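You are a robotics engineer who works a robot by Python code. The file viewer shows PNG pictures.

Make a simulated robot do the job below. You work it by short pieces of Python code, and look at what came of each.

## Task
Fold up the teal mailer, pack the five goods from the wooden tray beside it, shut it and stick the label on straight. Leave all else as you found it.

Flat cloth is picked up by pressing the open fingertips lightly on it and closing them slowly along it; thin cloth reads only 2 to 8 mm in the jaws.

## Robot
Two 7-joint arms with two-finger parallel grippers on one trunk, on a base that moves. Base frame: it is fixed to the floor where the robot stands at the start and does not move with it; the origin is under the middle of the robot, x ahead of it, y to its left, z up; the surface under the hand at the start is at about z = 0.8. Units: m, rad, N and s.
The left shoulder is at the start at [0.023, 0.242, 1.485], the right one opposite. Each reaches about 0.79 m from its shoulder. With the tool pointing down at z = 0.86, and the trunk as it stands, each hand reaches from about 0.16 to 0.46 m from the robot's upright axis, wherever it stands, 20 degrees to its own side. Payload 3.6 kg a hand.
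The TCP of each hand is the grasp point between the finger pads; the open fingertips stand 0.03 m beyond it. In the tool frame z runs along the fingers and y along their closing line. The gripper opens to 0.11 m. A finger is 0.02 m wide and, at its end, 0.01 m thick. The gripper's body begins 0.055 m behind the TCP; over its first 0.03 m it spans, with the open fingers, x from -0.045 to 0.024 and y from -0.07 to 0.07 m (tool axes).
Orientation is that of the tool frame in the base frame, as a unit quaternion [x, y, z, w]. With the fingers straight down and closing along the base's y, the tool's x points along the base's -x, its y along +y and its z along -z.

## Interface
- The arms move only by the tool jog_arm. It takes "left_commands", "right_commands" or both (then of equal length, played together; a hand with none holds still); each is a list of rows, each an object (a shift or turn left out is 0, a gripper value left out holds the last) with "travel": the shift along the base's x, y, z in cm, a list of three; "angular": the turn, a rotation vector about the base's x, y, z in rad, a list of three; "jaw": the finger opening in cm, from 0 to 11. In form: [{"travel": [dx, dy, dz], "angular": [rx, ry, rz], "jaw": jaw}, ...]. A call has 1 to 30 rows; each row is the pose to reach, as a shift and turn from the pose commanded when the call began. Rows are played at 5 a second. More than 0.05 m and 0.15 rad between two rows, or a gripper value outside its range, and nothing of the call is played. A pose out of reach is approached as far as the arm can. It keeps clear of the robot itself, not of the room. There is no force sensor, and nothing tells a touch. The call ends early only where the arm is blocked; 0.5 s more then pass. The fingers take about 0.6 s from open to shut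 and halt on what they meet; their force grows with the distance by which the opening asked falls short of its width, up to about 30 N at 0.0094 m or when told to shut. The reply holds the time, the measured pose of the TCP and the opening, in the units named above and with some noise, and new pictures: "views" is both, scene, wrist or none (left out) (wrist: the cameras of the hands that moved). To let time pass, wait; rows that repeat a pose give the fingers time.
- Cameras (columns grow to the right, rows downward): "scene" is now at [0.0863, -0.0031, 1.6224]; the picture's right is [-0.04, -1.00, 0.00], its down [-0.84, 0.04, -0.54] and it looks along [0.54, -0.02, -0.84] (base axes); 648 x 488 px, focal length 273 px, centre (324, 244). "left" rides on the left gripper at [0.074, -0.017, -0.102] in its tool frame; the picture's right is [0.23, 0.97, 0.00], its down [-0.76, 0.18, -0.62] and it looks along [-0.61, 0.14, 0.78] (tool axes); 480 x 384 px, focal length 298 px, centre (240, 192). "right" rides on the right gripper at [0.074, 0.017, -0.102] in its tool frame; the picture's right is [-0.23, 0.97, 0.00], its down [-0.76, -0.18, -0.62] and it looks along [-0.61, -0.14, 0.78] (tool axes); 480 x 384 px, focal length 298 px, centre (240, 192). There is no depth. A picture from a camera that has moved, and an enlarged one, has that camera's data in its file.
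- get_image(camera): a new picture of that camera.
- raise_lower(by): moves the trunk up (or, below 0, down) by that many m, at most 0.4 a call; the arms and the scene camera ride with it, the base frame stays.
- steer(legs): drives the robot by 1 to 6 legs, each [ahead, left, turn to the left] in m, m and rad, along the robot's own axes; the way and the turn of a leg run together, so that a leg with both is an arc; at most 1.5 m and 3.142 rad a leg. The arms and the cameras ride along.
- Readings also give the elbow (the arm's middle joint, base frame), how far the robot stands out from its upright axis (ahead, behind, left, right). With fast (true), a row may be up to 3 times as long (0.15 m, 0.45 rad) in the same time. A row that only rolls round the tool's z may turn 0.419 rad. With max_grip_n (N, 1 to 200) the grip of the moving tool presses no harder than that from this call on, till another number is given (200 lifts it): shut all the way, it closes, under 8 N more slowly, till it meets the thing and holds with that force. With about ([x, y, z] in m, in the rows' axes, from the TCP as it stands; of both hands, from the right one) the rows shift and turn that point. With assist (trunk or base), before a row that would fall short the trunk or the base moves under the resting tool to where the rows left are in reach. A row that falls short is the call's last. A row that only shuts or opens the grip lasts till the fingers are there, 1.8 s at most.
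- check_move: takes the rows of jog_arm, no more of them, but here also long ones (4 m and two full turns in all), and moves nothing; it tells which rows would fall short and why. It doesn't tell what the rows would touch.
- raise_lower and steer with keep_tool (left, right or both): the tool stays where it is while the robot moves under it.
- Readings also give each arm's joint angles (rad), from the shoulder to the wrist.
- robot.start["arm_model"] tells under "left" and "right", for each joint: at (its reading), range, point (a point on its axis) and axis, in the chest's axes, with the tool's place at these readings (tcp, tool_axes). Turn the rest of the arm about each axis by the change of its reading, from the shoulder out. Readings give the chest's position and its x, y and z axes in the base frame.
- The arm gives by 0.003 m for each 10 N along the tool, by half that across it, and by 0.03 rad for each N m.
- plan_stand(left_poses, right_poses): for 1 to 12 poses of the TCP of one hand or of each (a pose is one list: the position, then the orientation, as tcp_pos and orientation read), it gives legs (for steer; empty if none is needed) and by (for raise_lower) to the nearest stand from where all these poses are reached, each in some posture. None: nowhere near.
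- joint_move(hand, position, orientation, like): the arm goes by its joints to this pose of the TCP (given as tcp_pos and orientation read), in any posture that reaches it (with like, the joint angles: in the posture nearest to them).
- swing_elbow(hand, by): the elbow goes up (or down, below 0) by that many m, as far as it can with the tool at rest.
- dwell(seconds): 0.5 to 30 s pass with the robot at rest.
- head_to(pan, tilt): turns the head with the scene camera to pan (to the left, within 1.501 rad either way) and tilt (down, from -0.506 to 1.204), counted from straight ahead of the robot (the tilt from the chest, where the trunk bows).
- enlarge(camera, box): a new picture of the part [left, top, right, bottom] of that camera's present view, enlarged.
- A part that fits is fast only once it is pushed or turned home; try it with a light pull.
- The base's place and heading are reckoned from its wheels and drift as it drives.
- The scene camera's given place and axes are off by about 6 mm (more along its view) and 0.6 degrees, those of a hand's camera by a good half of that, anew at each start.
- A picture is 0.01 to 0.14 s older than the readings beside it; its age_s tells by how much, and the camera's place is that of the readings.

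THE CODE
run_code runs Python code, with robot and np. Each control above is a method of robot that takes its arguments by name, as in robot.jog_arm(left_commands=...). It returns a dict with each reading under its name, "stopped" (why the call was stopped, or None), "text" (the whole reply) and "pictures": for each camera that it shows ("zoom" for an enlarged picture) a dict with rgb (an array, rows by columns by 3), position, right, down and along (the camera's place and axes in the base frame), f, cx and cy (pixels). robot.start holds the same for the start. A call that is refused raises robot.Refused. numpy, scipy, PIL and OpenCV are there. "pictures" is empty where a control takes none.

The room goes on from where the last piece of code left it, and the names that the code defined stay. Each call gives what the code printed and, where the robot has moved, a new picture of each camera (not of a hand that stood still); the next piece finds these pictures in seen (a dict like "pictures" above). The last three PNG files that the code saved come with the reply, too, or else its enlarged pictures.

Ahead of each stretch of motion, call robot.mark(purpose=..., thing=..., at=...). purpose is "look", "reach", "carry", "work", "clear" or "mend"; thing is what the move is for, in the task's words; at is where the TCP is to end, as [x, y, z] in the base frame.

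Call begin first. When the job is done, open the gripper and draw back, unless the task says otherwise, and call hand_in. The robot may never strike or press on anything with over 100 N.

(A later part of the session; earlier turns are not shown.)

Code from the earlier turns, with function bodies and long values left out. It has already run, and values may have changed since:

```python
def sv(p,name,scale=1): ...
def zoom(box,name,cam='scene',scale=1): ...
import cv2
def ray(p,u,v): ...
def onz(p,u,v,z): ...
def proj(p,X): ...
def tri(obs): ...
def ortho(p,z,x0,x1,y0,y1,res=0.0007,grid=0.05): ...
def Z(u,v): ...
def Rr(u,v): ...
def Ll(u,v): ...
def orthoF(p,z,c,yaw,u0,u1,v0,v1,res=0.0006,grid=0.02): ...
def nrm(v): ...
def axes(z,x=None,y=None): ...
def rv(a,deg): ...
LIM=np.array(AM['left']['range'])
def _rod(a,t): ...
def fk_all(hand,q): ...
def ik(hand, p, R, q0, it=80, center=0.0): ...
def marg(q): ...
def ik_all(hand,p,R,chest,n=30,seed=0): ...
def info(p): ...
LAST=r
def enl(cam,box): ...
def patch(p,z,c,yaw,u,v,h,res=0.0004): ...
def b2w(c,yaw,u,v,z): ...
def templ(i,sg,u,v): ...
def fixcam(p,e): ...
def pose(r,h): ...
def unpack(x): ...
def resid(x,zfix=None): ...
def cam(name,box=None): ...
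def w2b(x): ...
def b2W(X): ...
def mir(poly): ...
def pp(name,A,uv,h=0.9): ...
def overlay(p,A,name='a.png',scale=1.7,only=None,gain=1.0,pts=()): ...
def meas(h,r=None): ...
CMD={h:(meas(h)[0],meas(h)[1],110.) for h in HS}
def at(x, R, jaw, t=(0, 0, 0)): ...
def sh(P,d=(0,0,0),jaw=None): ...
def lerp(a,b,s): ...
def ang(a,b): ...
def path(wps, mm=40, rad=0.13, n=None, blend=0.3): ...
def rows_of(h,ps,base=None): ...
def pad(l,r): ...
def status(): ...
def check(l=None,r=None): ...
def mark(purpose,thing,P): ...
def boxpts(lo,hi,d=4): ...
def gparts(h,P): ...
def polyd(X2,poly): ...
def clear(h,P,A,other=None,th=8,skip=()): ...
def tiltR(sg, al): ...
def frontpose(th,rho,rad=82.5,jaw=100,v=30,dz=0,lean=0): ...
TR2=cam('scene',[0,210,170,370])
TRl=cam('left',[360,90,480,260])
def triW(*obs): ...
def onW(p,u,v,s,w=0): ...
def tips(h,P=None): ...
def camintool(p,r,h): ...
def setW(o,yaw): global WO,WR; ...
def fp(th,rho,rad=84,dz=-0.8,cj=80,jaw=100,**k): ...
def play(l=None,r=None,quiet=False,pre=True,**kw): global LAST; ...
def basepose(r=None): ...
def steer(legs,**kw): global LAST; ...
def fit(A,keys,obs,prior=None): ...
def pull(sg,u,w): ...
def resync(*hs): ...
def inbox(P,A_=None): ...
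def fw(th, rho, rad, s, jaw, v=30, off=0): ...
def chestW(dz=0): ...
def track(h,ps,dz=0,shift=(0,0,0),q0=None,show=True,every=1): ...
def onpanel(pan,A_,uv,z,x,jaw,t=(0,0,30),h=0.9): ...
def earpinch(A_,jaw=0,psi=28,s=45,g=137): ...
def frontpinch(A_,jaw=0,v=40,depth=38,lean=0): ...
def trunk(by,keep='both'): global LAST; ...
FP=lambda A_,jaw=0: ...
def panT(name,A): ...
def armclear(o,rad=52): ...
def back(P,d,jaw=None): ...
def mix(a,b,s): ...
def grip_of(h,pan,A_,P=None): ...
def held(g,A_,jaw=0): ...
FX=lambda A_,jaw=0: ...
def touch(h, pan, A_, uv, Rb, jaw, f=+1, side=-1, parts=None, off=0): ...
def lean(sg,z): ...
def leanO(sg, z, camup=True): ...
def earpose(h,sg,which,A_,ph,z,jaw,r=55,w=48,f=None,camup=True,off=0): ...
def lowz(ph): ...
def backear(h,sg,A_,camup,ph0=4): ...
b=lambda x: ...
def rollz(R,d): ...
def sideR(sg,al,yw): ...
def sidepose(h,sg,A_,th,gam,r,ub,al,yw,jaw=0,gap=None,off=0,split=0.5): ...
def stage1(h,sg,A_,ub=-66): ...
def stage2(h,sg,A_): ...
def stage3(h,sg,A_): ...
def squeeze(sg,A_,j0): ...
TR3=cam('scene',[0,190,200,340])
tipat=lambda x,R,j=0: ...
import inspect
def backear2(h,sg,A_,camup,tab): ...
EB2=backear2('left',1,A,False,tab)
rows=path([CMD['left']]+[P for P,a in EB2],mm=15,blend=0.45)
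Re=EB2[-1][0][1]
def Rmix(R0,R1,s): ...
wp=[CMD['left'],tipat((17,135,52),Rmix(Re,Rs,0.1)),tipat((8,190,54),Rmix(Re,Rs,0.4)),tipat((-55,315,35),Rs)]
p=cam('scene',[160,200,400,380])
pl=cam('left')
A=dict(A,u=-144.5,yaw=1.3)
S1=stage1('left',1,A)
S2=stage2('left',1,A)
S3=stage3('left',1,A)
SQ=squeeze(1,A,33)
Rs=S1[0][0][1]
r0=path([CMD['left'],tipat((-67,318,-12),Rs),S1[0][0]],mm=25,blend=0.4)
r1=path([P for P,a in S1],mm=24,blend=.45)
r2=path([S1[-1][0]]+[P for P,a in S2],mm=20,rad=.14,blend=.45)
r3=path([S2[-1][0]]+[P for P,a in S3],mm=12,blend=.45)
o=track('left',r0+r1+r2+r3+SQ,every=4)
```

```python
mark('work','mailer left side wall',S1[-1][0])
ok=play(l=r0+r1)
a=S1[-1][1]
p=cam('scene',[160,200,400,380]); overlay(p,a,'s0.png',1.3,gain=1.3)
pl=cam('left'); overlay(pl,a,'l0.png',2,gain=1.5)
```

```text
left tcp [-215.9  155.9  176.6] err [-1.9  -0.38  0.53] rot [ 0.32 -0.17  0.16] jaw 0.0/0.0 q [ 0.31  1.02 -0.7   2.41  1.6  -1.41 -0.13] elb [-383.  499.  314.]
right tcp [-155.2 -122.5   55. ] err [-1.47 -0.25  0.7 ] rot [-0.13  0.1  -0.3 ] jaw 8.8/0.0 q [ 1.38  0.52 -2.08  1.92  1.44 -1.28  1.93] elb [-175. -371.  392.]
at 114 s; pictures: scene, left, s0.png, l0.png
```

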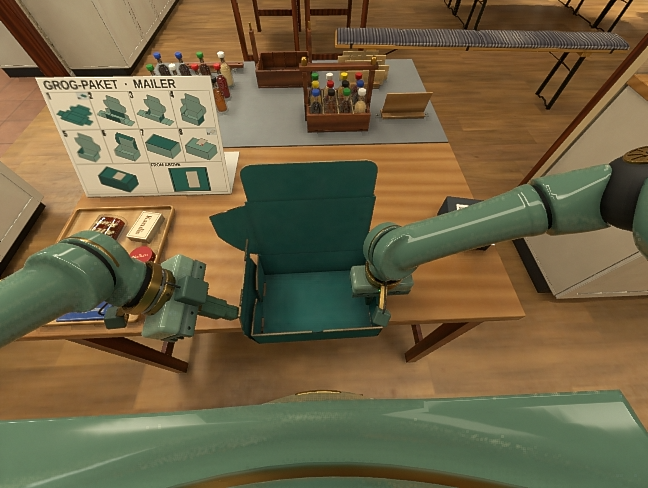

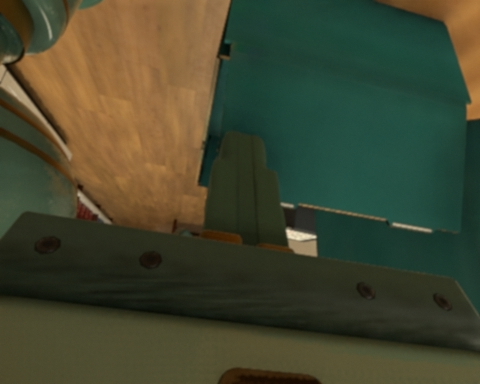

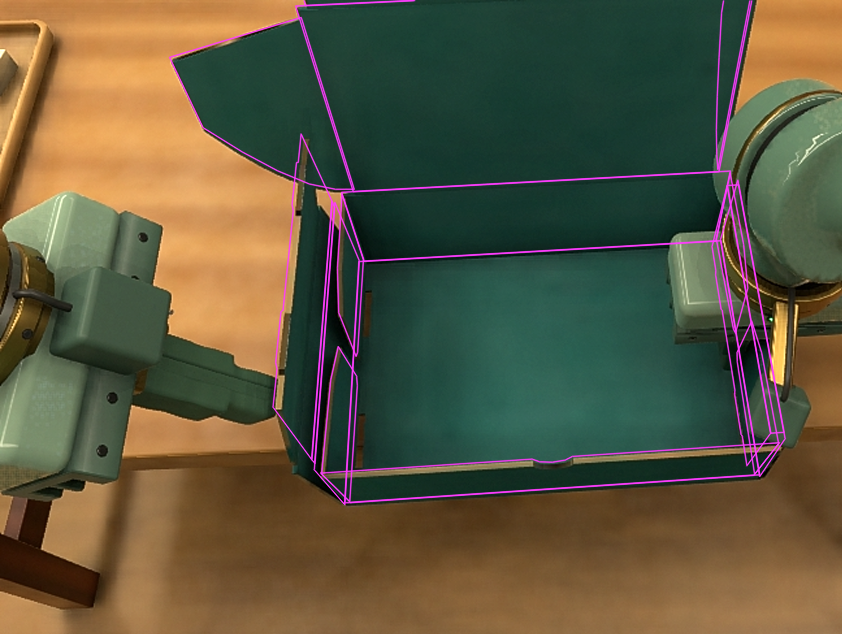

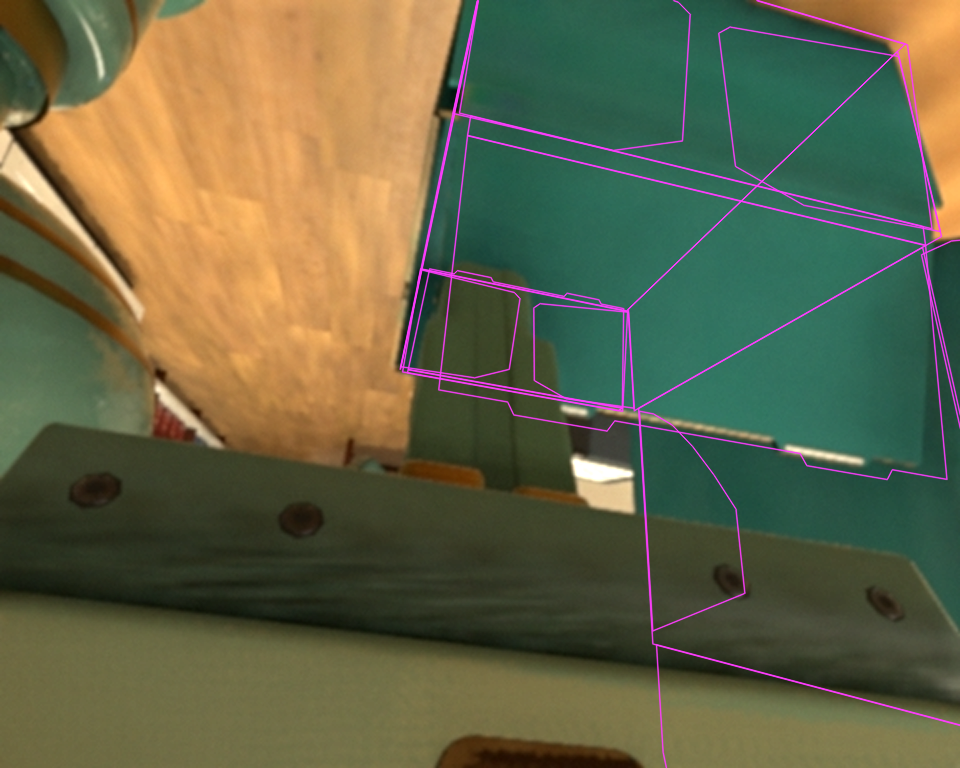

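```python
mark('work','mailer left side wall',S2[-1][0])
ok=play(l=r2)
a=S2[-1][1]
p=cam('scene',[160,200,400,380]); overlay(p,a,'s0.png',1.3,gain=1.3)
pl=cam('left'); overlay(pl,a,'l0.png',2,gain=1.5)
```

```text
left tcp [-156.7  124.1  117. ] err [ 0.59  0.42 -0.21] rot [-0.18  0.15 -0.31] jaw 92.1/92.0 q [ 0.63  0.68 -1.03  2.11  1.51 -1.86  1.77] elb [-295.  423.  269.]
right tcp [-155.  -122.9   55. ] err [-1.28 -0.62  0.7 ] rot [-0.24  0.09 -0.53] jaw 8.8/0.0 q [ 1.38  0.52 -2.08  1.92  1.44 -1.28  1.93] elb [-175. -372.  394.]
at 117 s; pictures: scene, left, s0.png, l0.png
```

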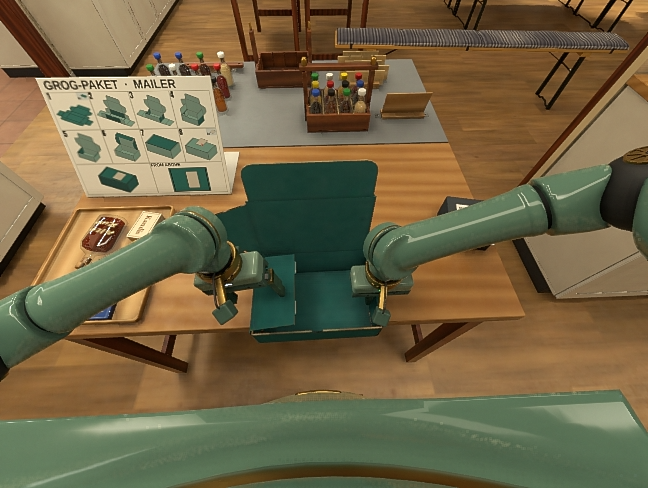

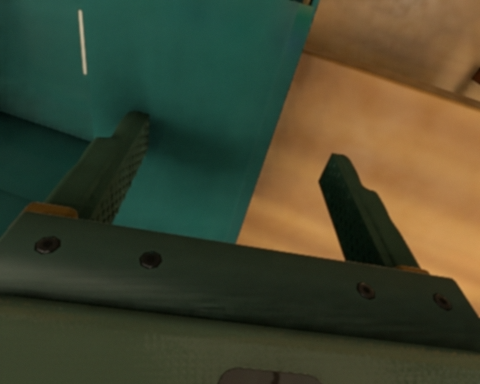

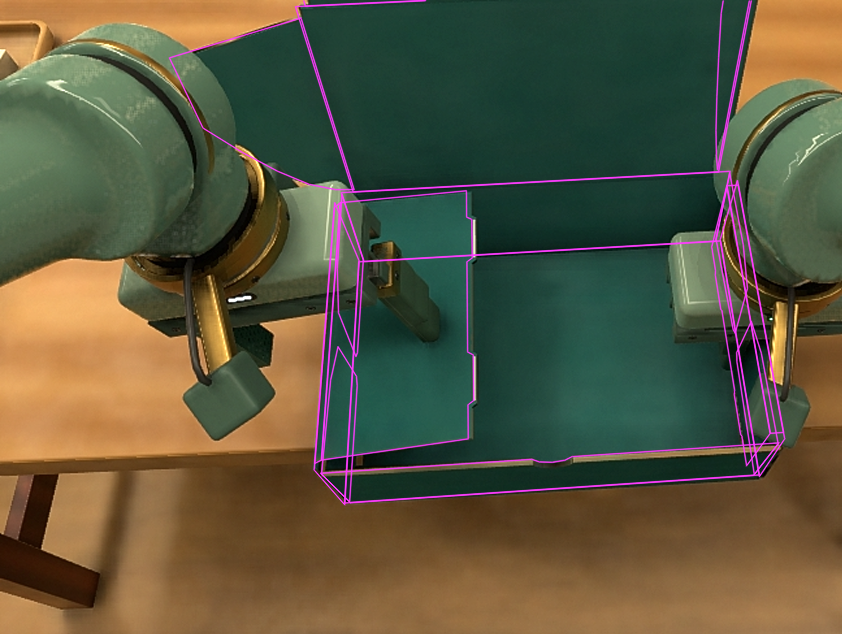

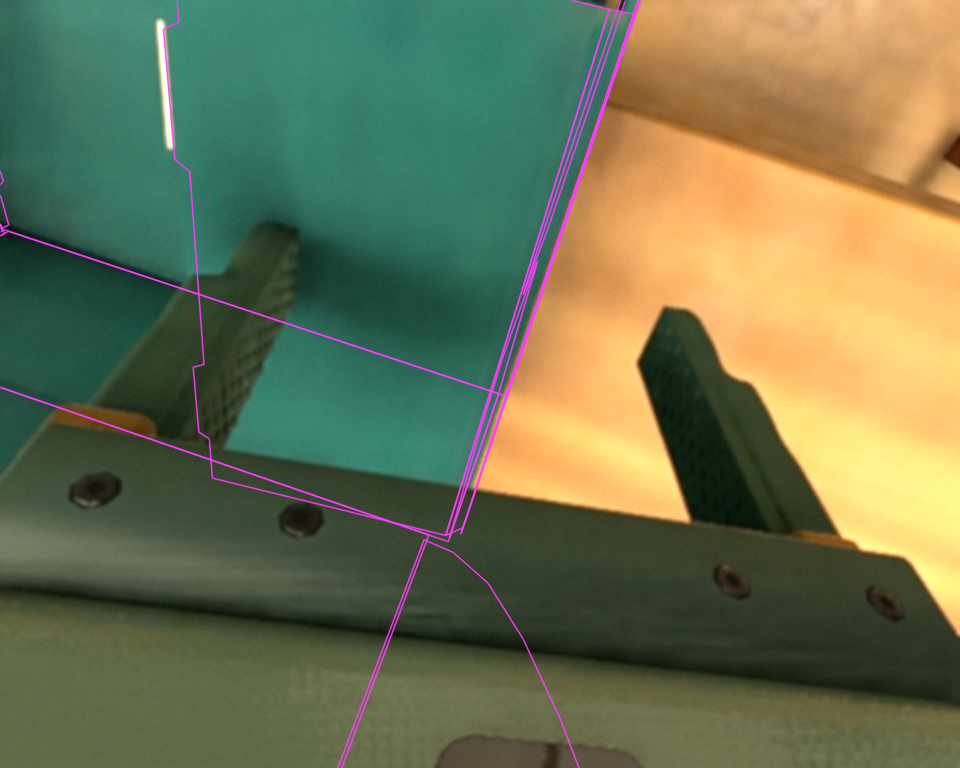

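```python
mark('work','mailer left side wall',S3[-1][0])
ok=play(l=r3)
a=S3[-1][1]
p=cam('scene',[200,230,400,380]); overlay(p,a,'s0.png',1.3,gain=1.5)
pl=cam('left'); overlay(pl,a,'l0.png',2,gain=1.5)
pr=cam('right'); overlay(pr,a,'r0.png',2,gain=1.5)
```

```text
left tcp [-158.   114.2   58.4] err [-0.95 -1.98 -0.62] rot [-0.21 -0.14  0.02] jaw 33.0/32.7 q [ 0.64  0.53 -1.18  1.93  1.39 -2.02  1.88] elb [-284.  376.  248.]
right tcp [-155.2 -122.8   55. ] err [-1.5  -0.56  0.7 ] rot [-0.24  0.09 -0.41] jaw 8.8/0.0 q [ 1.38  0.52 -2.08  1.92  1.44 -1.28  1.93] elb [-177. -370.  392.]
at 119 s; pictures: scene, left, s0.png, l0.png, r0.png
```

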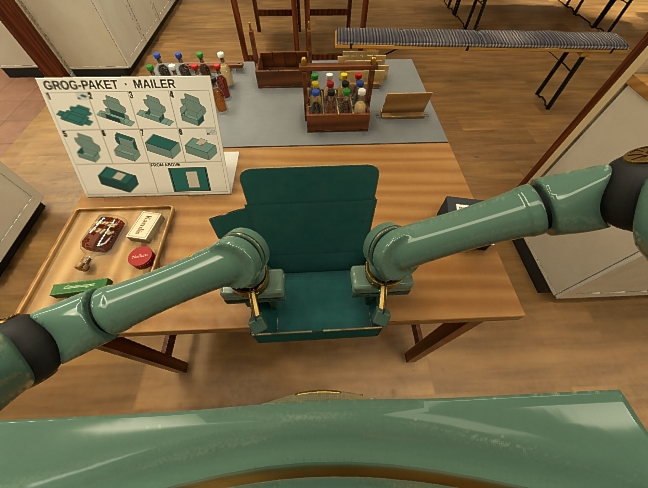

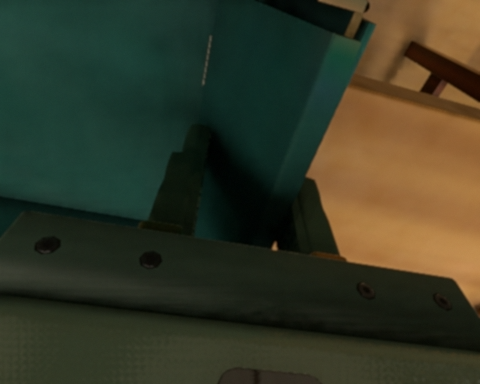

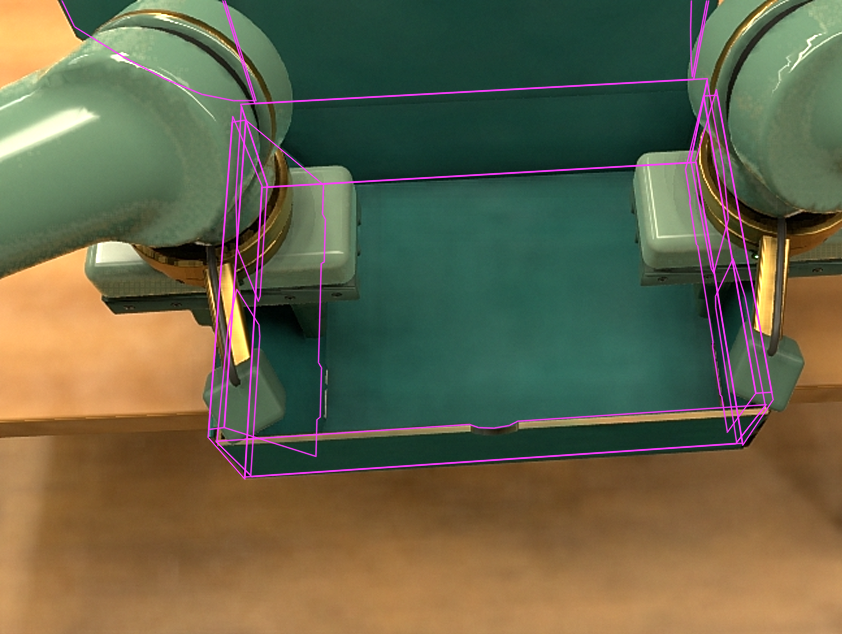

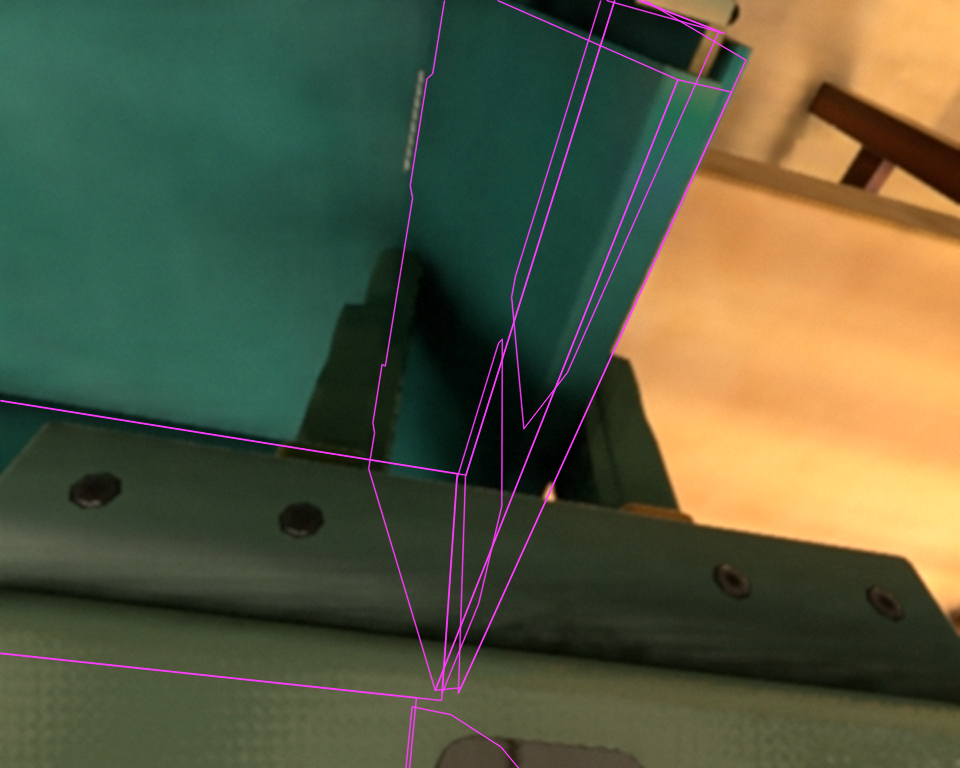

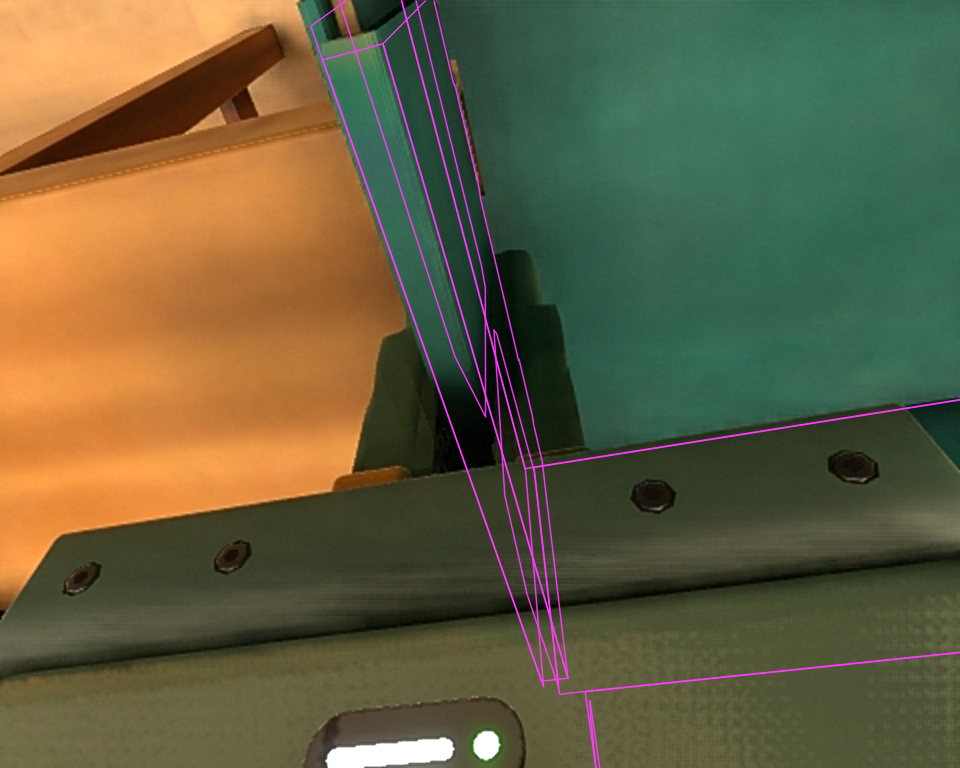

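```python
SQ[-1]=(SQ[-1][0],SQ[-1][1],0.0)
mark('work','mailer left side wall',SQ[-1])
ok=play(l=SQ)
A=dict(A,oL=90,sL=90,iL=90,eFL=90,eBL=90,B=87)
p=cam('scene',[200,150,420,380]); overlay(p,A,'s0.png',1.2,gain=1.5)
pl=cam('left'); overlay(pl,A,'l0.png',2,gain=2.0,only=[])
```

```text
left tcp [-158.4  123.    58.5] err [-1.02 -4.77  5.5 ] rot [-1.72 -0.1  -0.21] jaw 20.5/0.0 q [ 0.62  0.56 -1.16  1.95  1.38 -1.97  1.83] elb [-291.  386.  251.]
right tcp [-155.5 -122.4   55. ] err [-1.8  -0.12  0.7 ] rot [-0.13  0.1  -0.53] jaw 8.8/0.0 q [ 1.38  0.51 -2.08  1.92  1.44 -1.28  1.93] elb [-176. -371.  391.]
at 120 s; pictures: scene, left, s0.png, l0.png
```

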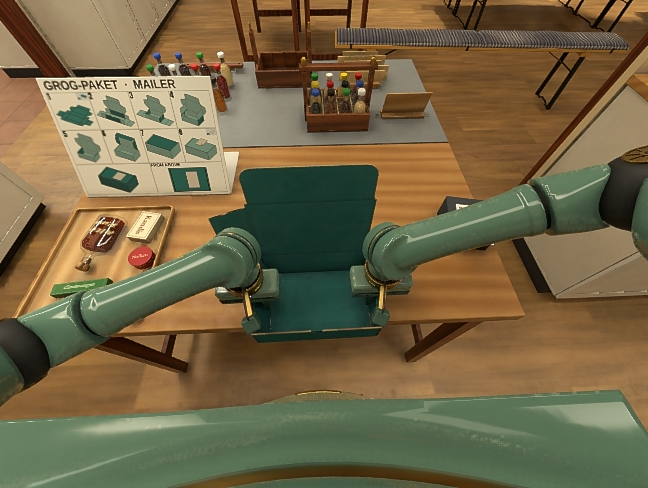

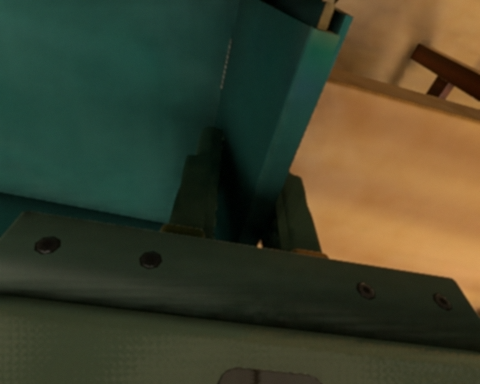

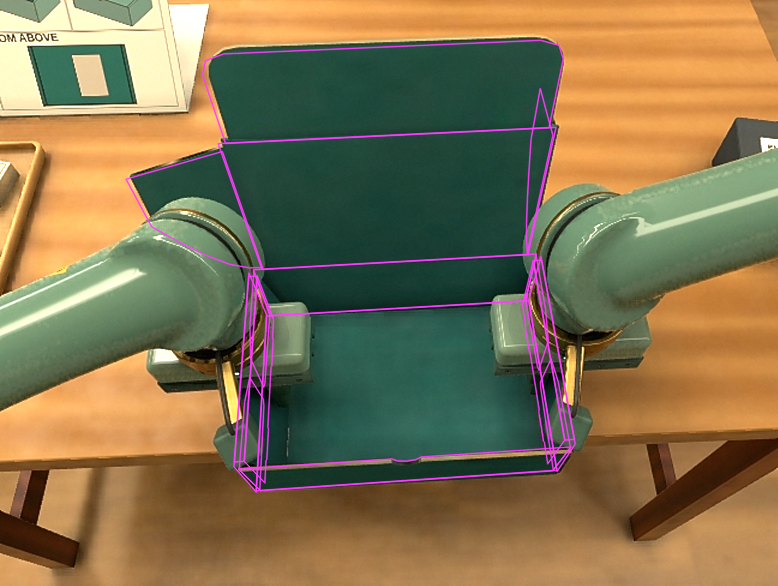

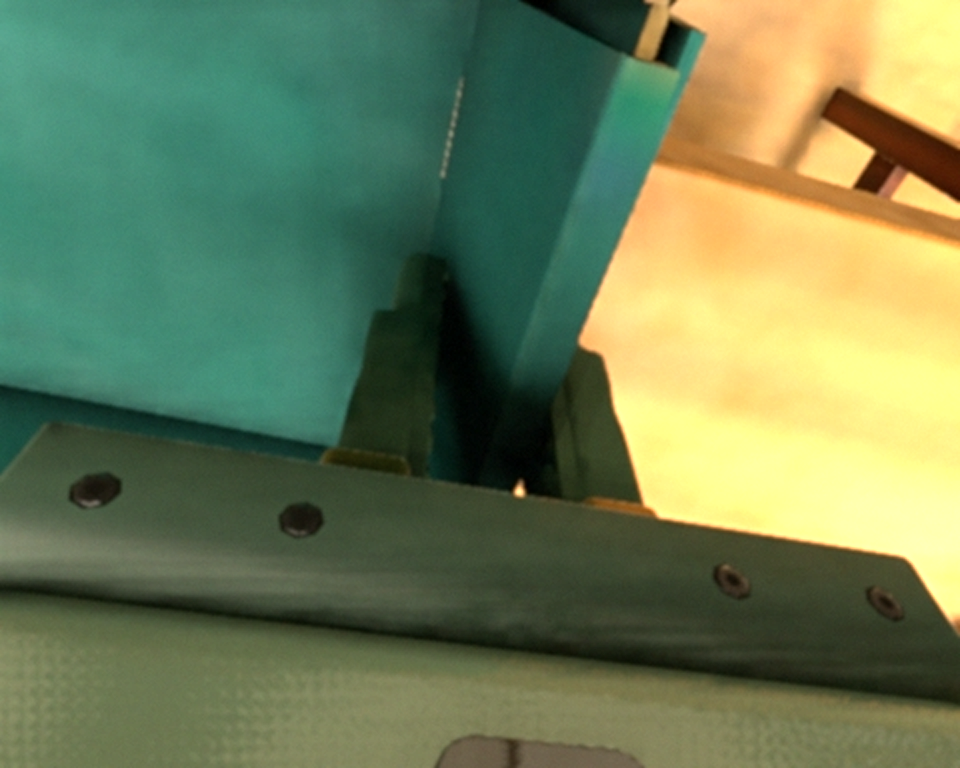

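```python
p=cam('scene',[240,280,320,345]); overlay(p,A,'s0.png',1.0,gain=2.2,only=[])
pl=cam('left',[160,0,380,176]); overlay(pl,A,'l0.png',1,gain=2.2,only=[])
pr=cam('right'); overlay(pr,A,'r0.png',2,gain=2.0,only=['iL','oL','base'])
```

```text
at 120 s; pictures: s0.png, l0.png, r0.png
```

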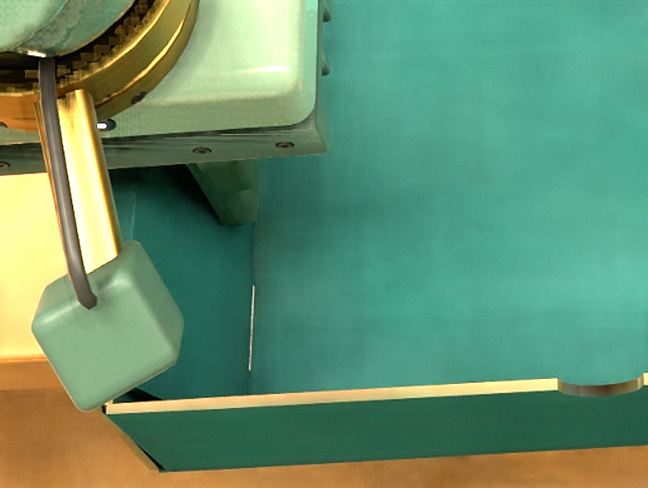

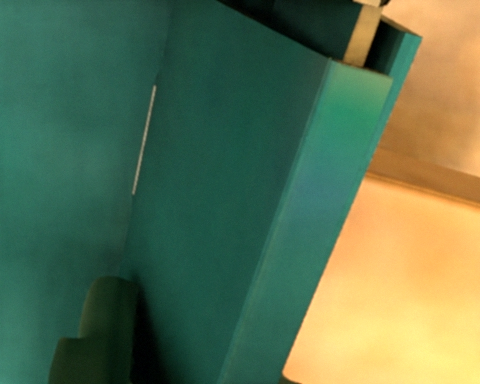

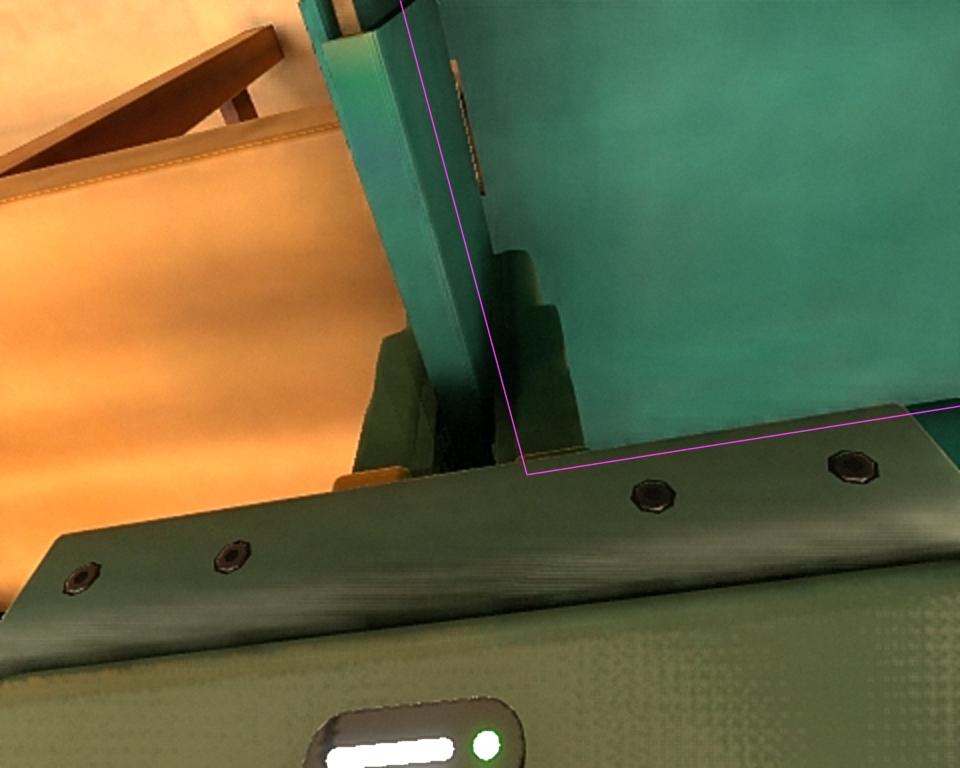

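```python
P0=CMD['left']
rows=[sh(P0,(0,-1.5,4)),sh(P0,(0,-1.5,7)),sh(P0,(0,-1,9))]
mark('mend','mailer left side wall',rows[-1])
ok=play(l=rows)
pl=cam('left'); overlay(pl,A,'l0.png',2,gain=2.0,only=[])
```

```text
left tcp [-157.7  127.2   59.6] err [-0.33  0.49 -2.4 ] rot [-0.2  -0.26 -0.33] jaw 9.0/0.0 q [ 0.64  0.56 -1.17  1.95  1.4  -2.01  1.87] elb [-287.  385.  251.]
right tcp [-154.9 -122.9   55. ] err [-1.18 -0.6   0.7 ] rot [-0.24  0.09 -0.53] jaw 8.8/0.0 q [ 1.38  0.52 -2.08  1.92  1.44 -1.28  1.93] elb [-177. -371.  392.]
at 122 s; pictures: scene, left, l0.png
```

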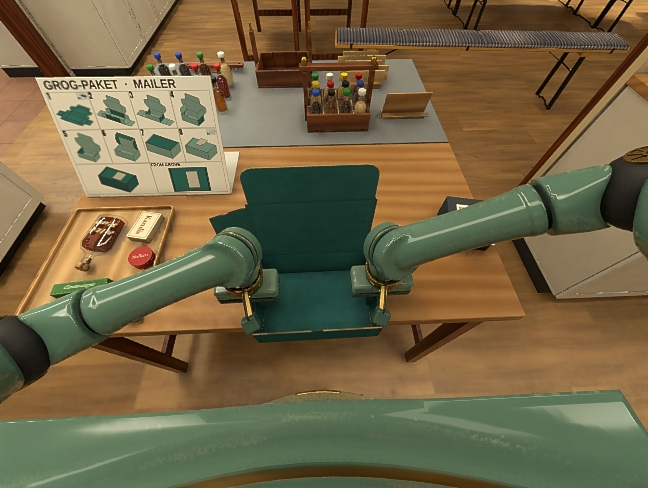

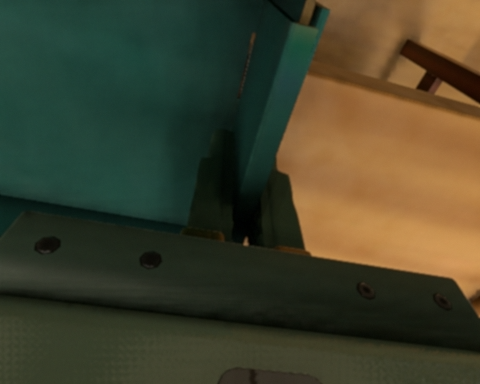

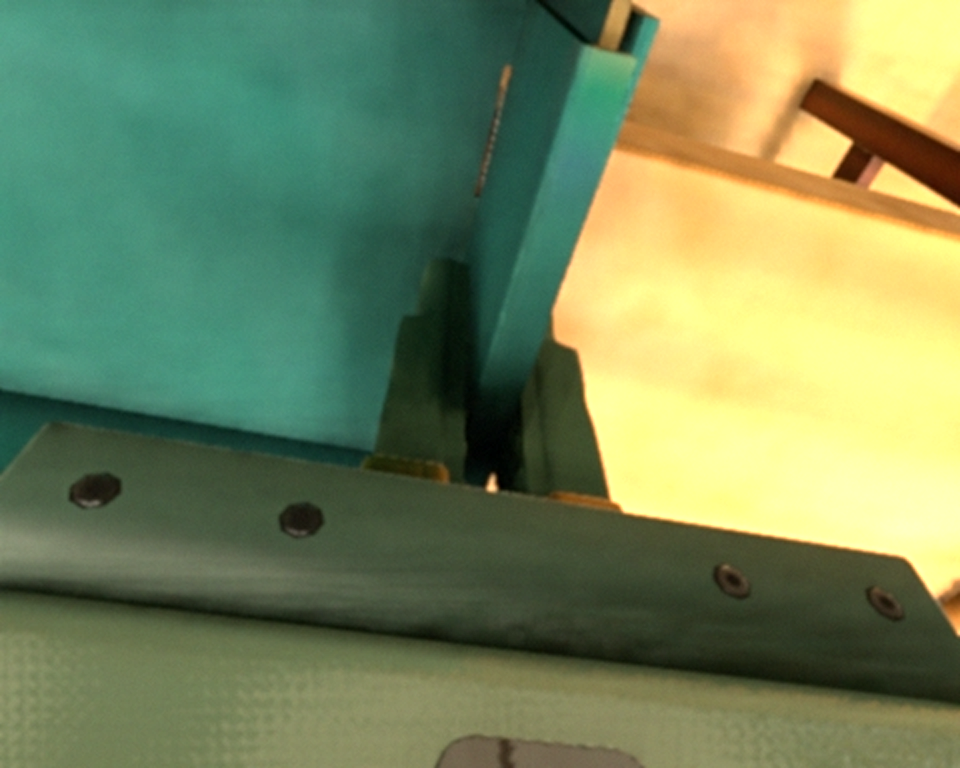

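```python
print(LAST['text'])
for n in ('TR2','TR3','TRl'):
    q=globals()[n];print(n,b2W(q['position']).round(),q['rgb'].shape,q['f'])
sv(TR2,'a.png',1.6);sv(TR3,'b.png',1.6)
TR4=cam('scene',[50,195,190,300]);sv(TR4,'c.png',1.6);print(b2W(TR4['position']).round())
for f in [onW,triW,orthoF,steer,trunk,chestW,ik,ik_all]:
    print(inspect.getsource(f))
for j in robot.start['arm_model']['left']['joints'] if 'joints' in robot.start['arm_model']['left'] else []: print(j['range'])
```

```text
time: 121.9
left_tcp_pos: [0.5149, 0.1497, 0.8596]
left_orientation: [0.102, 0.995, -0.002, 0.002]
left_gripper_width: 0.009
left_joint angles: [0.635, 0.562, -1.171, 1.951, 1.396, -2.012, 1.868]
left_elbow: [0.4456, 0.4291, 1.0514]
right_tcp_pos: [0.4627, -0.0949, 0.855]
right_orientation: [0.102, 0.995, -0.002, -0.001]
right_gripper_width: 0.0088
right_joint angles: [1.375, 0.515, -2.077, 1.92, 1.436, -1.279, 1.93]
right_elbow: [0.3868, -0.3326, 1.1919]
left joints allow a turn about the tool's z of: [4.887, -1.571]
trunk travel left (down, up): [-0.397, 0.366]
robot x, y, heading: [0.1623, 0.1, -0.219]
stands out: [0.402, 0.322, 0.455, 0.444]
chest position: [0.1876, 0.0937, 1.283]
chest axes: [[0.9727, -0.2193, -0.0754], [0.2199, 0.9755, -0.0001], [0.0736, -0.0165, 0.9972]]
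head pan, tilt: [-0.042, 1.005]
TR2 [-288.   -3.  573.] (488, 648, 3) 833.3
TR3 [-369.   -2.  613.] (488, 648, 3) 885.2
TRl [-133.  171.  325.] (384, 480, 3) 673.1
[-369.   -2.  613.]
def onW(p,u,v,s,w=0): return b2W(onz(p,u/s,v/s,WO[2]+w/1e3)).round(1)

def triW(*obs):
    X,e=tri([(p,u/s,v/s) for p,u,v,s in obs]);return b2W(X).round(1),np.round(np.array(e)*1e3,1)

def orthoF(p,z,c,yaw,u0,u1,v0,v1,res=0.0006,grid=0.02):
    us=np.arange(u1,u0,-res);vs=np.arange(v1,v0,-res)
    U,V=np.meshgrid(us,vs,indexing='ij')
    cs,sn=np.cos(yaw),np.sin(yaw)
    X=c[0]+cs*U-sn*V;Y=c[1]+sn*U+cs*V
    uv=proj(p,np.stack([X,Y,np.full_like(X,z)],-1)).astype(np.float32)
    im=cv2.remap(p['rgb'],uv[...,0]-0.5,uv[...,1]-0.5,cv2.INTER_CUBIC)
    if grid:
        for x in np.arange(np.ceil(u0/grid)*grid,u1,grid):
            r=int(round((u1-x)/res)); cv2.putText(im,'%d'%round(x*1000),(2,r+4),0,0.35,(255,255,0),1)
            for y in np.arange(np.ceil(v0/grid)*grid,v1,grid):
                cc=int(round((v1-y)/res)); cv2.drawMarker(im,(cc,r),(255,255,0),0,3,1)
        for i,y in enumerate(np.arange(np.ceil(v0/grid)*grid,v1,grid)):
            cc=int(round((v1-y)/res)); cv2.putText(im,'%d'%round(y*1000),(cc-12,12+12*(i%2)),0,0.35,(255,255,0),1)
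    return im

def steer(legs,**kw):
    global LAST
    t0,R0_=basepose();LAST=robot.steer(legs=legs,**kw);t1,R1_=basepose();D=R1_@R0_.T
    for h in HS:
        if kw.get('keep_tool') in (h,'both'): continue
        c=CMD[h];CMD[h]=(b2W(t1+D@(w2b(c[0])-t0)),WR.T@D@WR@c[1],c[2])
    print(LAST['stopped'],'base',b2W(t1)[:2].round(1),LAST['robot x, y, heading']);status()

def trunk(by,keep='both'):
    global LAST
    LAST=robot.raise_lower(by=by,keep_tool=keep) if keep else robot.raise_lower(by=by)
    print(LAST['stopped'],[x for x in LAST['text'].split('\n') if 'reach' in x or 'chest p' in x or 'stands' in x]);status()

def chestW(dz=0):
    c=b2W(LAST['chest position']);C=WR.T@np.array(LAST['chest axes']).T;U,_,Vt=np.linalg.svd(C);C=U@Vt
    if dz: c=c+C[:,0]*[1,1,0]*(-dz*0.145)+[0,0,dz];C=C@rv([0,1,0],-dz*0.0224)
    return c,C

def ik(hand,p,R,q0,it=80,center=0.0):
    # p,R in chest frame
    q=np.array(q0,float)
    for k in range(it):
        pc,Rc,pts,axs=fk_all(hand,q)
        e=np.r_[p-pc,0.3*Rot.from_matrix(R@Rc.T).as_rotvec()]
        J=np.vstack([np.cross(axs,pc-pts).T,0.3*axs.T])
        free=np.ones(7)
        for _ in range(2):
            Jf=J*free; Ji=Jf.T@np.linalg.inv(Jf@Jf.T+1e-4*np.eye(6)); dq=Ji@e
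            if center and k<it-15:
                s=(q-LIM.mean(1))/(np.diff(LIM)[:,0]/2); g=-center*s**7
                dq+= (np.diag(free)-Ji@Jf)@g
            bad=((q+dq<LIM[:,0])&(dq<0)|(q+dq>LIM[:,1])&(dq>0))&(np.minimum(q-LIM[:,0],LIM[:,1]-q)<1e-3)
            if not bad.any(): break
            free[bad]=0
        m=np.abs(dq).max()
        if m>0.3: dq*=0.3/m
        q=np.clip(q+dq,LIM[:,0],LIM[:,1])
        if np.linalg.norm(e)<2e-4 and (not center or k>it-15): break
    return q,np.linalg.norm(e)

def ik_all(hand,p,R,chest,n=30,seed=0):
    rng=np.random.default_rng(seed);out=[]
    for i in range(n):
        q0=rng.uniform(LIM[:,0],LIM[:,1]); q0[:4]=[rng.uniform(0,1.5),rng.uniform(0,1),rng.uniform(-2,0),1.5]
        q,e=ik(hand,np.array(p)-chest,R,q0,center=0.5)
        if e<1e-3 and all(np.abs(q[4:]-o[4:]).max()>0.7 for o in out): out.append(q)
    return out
at 122 s; pictures: a.png, b.png, c.png
```

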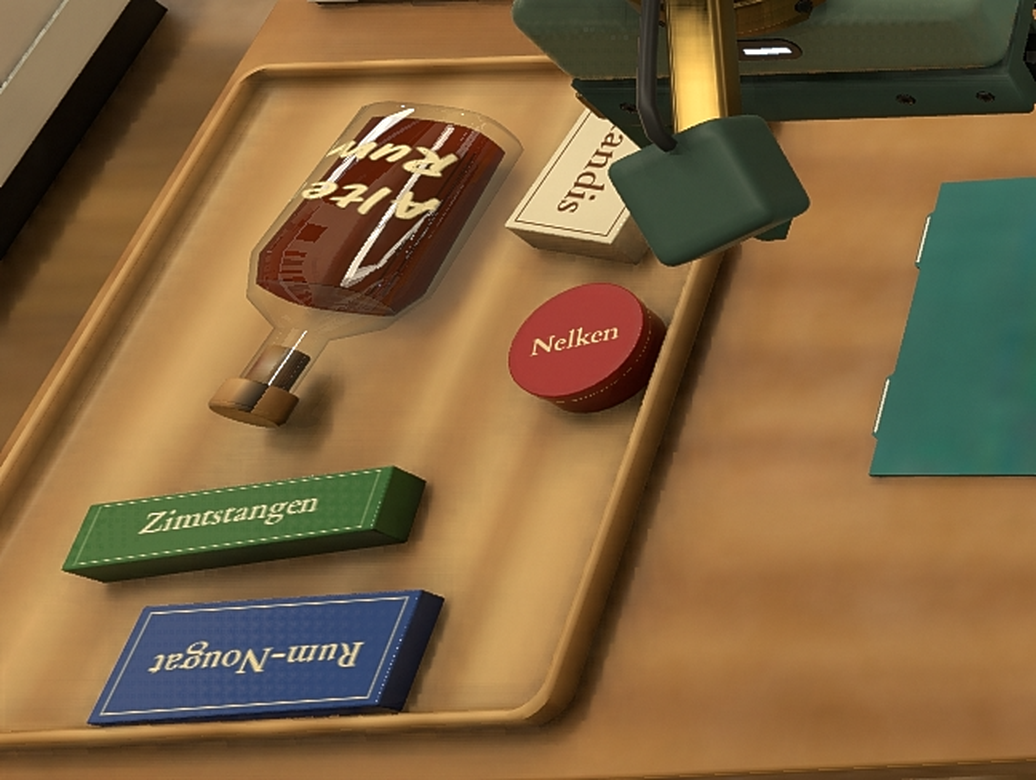

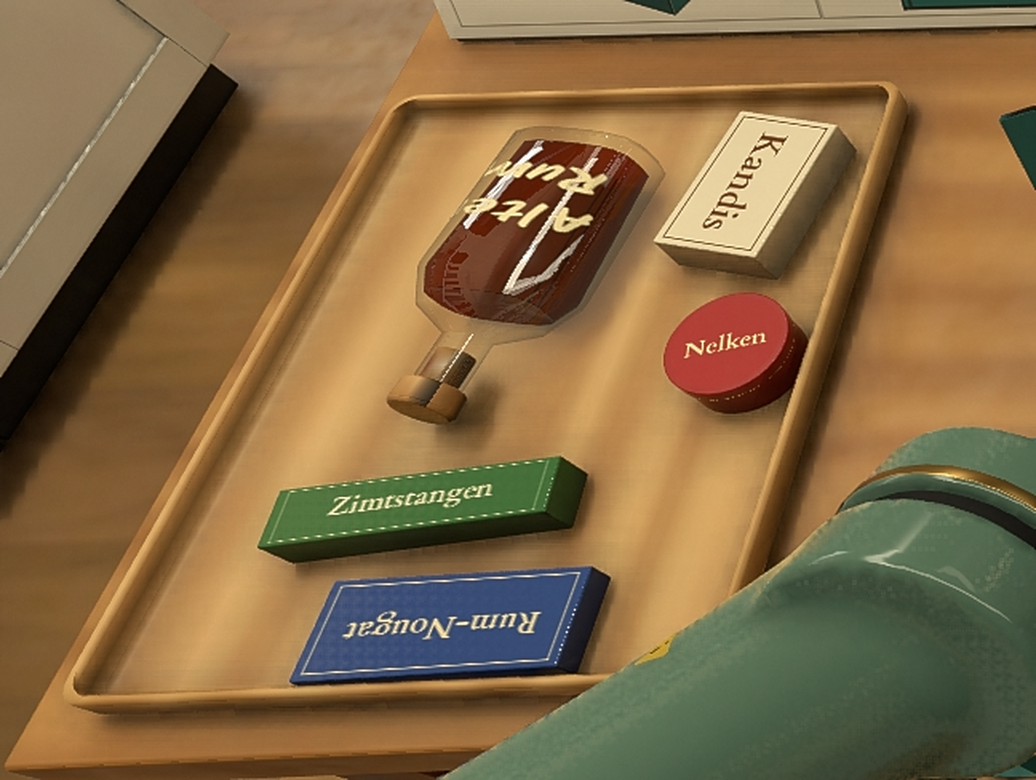

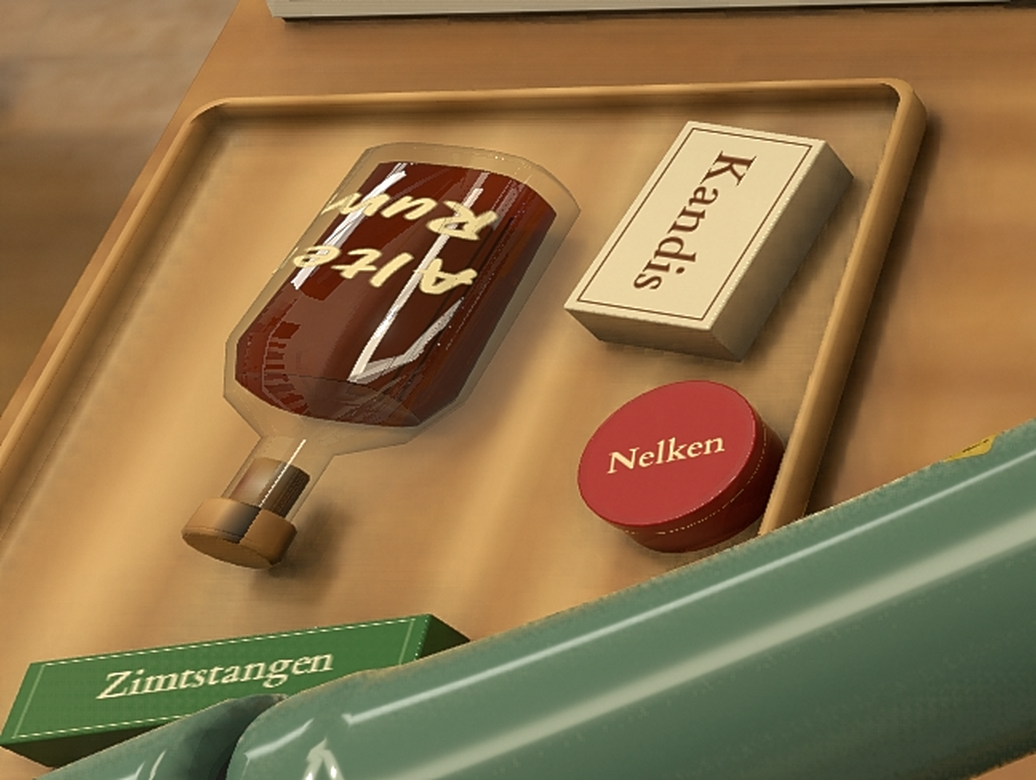

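```python
sv(TRl,'a.png',2)
from scipy.optimize import least_squares
def boxc(x,w0):
    u,v,yw,L,Wd,H=x;R=rv([0,0,1],yw)
    return {(i,j,k):R@np.array([i*L/2,j*Wd/2,k*H])+[u,v,w0] for i in(1,-1) for j in(1,-1) for k in(0,1)}
def fitbox(obs,x0,w0=4):
    def res(x):
        C=boxc(x,w0);return np.concatenate([(proj(p,w2b(C[k]))-np.array([px,py])/s)/p['f']*700 for p,s,k,px,py in obs])
    r=least_squares(res,x0);return r.x.round(1),np.abs(r.fun).max().round(1)
# keys (i along length, j across, top)
K=[(TR4,1.6,k,x,y) for k,x,y in (((1,1,1),688,122),((1,-1,1),825,139),((-1,-1,1),711,331),((-1,1,1),565,307),((1,-1,0),852,174),((-1,-1,0),741,361),((-1,1,0),601,339))]
Z=[(TR3,1.6,k,x,y) for k,x,y in (((1,-1,1),281,491),((-1,-1,1),561,456),((-1,1,1),546,513),((1,1,1),258,546),((-1,-1,0),587,474),((-1,1,0),572,527),((1,1,0),294,562))]
N=[(TR3,1.6,k,x,y) for k,x,y in (((1,-1,1),337,581),((-1,-1,1),591,566),((-1,1,1),557,672),((1,1,1),290,683),((-1,-1,0),610,577))]
for w0 in (3,6):
    print(fitbox(K,[80,450,-12,85,55,25],w0),fitbox(Z,[-90,540,96,118,27,22],w0),fitbox(N,[-140,505,92,107,46,15],w0))
for w in (15,20):
    print('bottle',w,[onW(TR4,x,y,1.6,w) for x,y in ((228,550),(580,210),(463,404),(235,385),(365,155))])
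for w in (25,30): print('tin',w,[onW(TR4,x,y,1.6,w) for x,y in ((578,478),(757,425),(698,381),(640,526))])
print(LIM)
```

```text
(array([ 82.3, 452.2, -11.6,  84.5,  54. ,  20.4]), np.float64(0.7)) (array([-89.3, 549.2,  95.6, 119.3,  26.9,  18.6]), np.float64(0.8)) (array([-145.2,  517. ,   90.8,  109. ,   45.6,   12. ]), np.float64(1.1))
(array([ 80.1, 450. , -11.6,  84.1,  53.8,  20.3]), np.float64(0.7)) (array([-90.6, 546.4,  95.6, 118.7,  26.7,  18.5]), np.float64(0.8)) (array([-146.3,  514.4,   90.8,  108.4,   45.4,   11.9]), np.float64(1.1))
bottle 15 [array([-40.3, 571.9,  15. ]), array([ 95.9, 503.5,  15. ]), array([ 13.5, 515.7,  15. ]), array([ 24.5, 596.7,  15. ]), array([124.8, 591.5,  15. ])]
bottle 20 [array([-43. , 567.1,  20. ]), array([ 92. , 499.3,  20. ]), array([ 10.3, 511.3,  20. ]), array([ 21.2, 591.7,  20. ]), array([120.7, 586.5,  20. ])]
tin 25 [array([-23.4, 458.8,  25. ]), array([ -5.3, 405.8,  25. ]), array([ 13.2, 430.9,  25. ]), array([-42.4, 432.7,  25. ])]
tin 30 [array([-26.4, 454.9,  30. ]), array([ -8.4, 402.4,  30. ]), array([  9.9, 427.2,  30. ]), array([-45.2, 429. ,  30. ])]
[[-1.1519  2.9671]
 [-0.4014  2.5656]
 [-2.5656  2.5656]
 [ 0.0349  2.5133]
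 [-2.8623  2.8623]
 [-2.8623  2.8623]
 [-3.002   3.002 ]]
at 122 s; pictures: a.png
```

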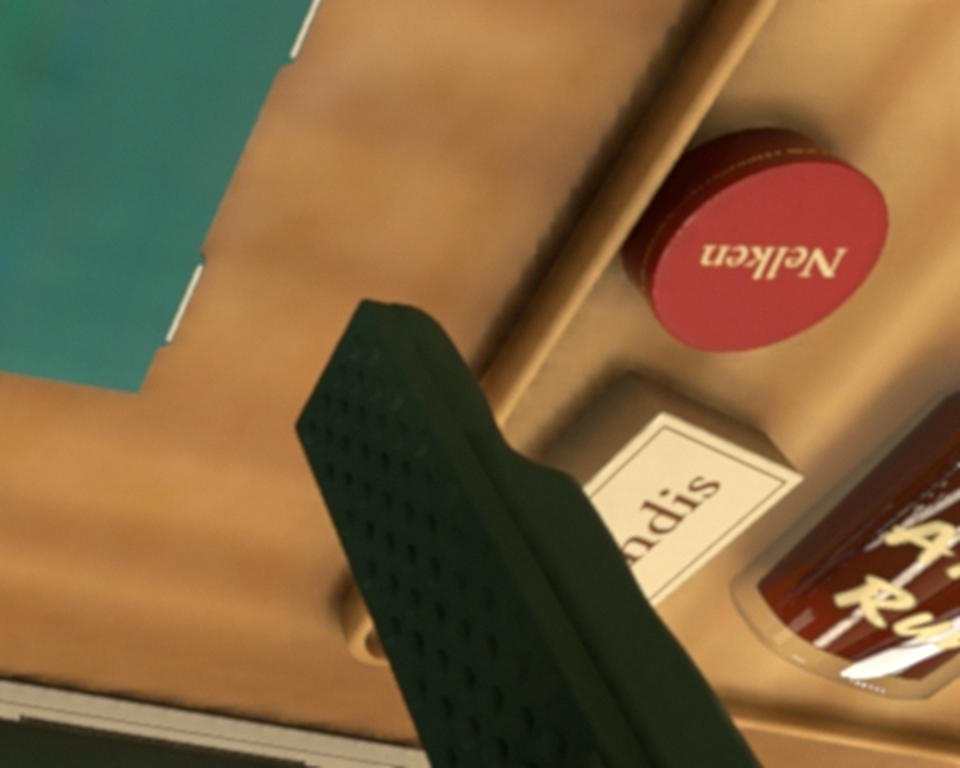

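```python
print(triW((TR4,711,331,1.6),(TRl,664,412,2)),triW((TR4,565,307,1.6),(TRl,803,477,2)),triW((TR4,741,361,1.6),(TRl,630,371,2)))
def flask(x,w0=5):
    u,v,yw,Lb,Ls,L,Wd,Th,rc=x;R=rv([0,0,1],yw);t=np.linspace(0,2*np.pi,60)
    ring=lambda s,a,c:np.c_[np.full(60,-s),a*np.cos(t),Th/2+c*np.sin(t)]@R.T+[u,v,w0]
    return [ring(0,Wd/2,Th/2),ring(Lb,Wd/2,Th/2),ring(Ls,10,10),ring(L-11,rc,rc),ring(L,rc,rc)]
def segd(q,Pts):
    a=Pts[:-1];d=Pts[1:]-a;t=np.clip(((q-a)*d).sum(1)/(d*d).sum(1),0,1);return np.linalg.norm(a+d*t[:,None]-q,axis=1).min()
obs=[(TR4,1.6,0,[(368,149),(400,143),(450,145),(500,155),(540,172),(568,192),(579,210)]),(TR4,1.6,1,[(226,345),(223,380),(463,404)]),
(TR4,1.6,4,[(183,535),(200,531),(235,540),(266,562),(255,569),(215,562)]),
(TR3,1.6,0,[(517,130),(560,126),(610,133),(645,152),(664,173)]),(TR3,1.6,1,[(418,268),(416,295),(585,308)]),(TR3,1.6,4,[(388,402),(410,400),(447,418),(425,422)]),
(TR2,1.6,0,[(365,105),(410,102),(465,110),(505,130),(522,148)]),(TR2,1.6,1,[(250,258),(248,290),(425,298)]),(TR2,1.6,4,[(209,405),(235,405),(278,422),(250,424)]),
(TRl,2,0,[(731,587),(745,625),(790,660),(850,686),(915,699)])]
def res(x):
    F=flask([x[0],x[1],x[2],x[3],x[3]+18,x[4],x[5],x[6],x[7]]);return np.array([segd(np.array(q)/s,proj(p,w2b(F[k])))/p['f']*700 for p,s,k,qs in obs for q in qs])
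r=least_squares(res,[105,545,-9,92,148,80,30,14]);print(r.x.round(1),r.fun.round(1))
x=r.x;FL=[x[0],x[1],x[2],x[3],x[3]+18,x[4],x[5],x[6],x[7]]
def drawl(p,Ls,name,s,gain=1.0):
    im=np.clip(cv2.resize(p['rgb'],None,fx=s,fy=s,interpolation=cv2.INTER_CUBIC)*gain,0,255).astype(np.uint8)
    for X in Ls:
        X=w2b(np.array(X))
        if ((X-p['position'])@p['along']).min()<0.02: continue
        cv2.polylines(im,[np.round((proj(p,X)*s-0.5)*16).astype(np.int32)],True,(255,60,255),1,cv2.LINE_AA,4)
    sv(im,name)
drawl(TR4,flask(FL),'a.png',1.6);drawl(TRl,flask(FL),'b.png',2)
```

```text
(array([ 31.3, 430.1,  28.6]), array([0.1, 0.1])) (array([ 45. , 485.4,  25.6]), array([0.3, 0.3])) (array([ 33.2, 432.1,   6. ]), array([0.1, 0.1]))
[100.8 540.8  -7.5  86.2 149.   88.8  44.6  12. ] [1.9 0.2 0.6 0.6 0.8 2.5 0.1 1.2 1.1 0.8 0.1 0.5 0.  1.5 0.9 1.6 1.4 0.9 1.8 1.5 0.3 1.3 0.2 0.3 0.6 0.5 0.8 0.5 1.3 1.1 2.1 1.1 0.  1.8 3.2 1.  0.
 1.2 0.5 0.4 1.3 1.2 2.3 0.6 3.2]
at 122 s; pictures: a.png, b.png
```

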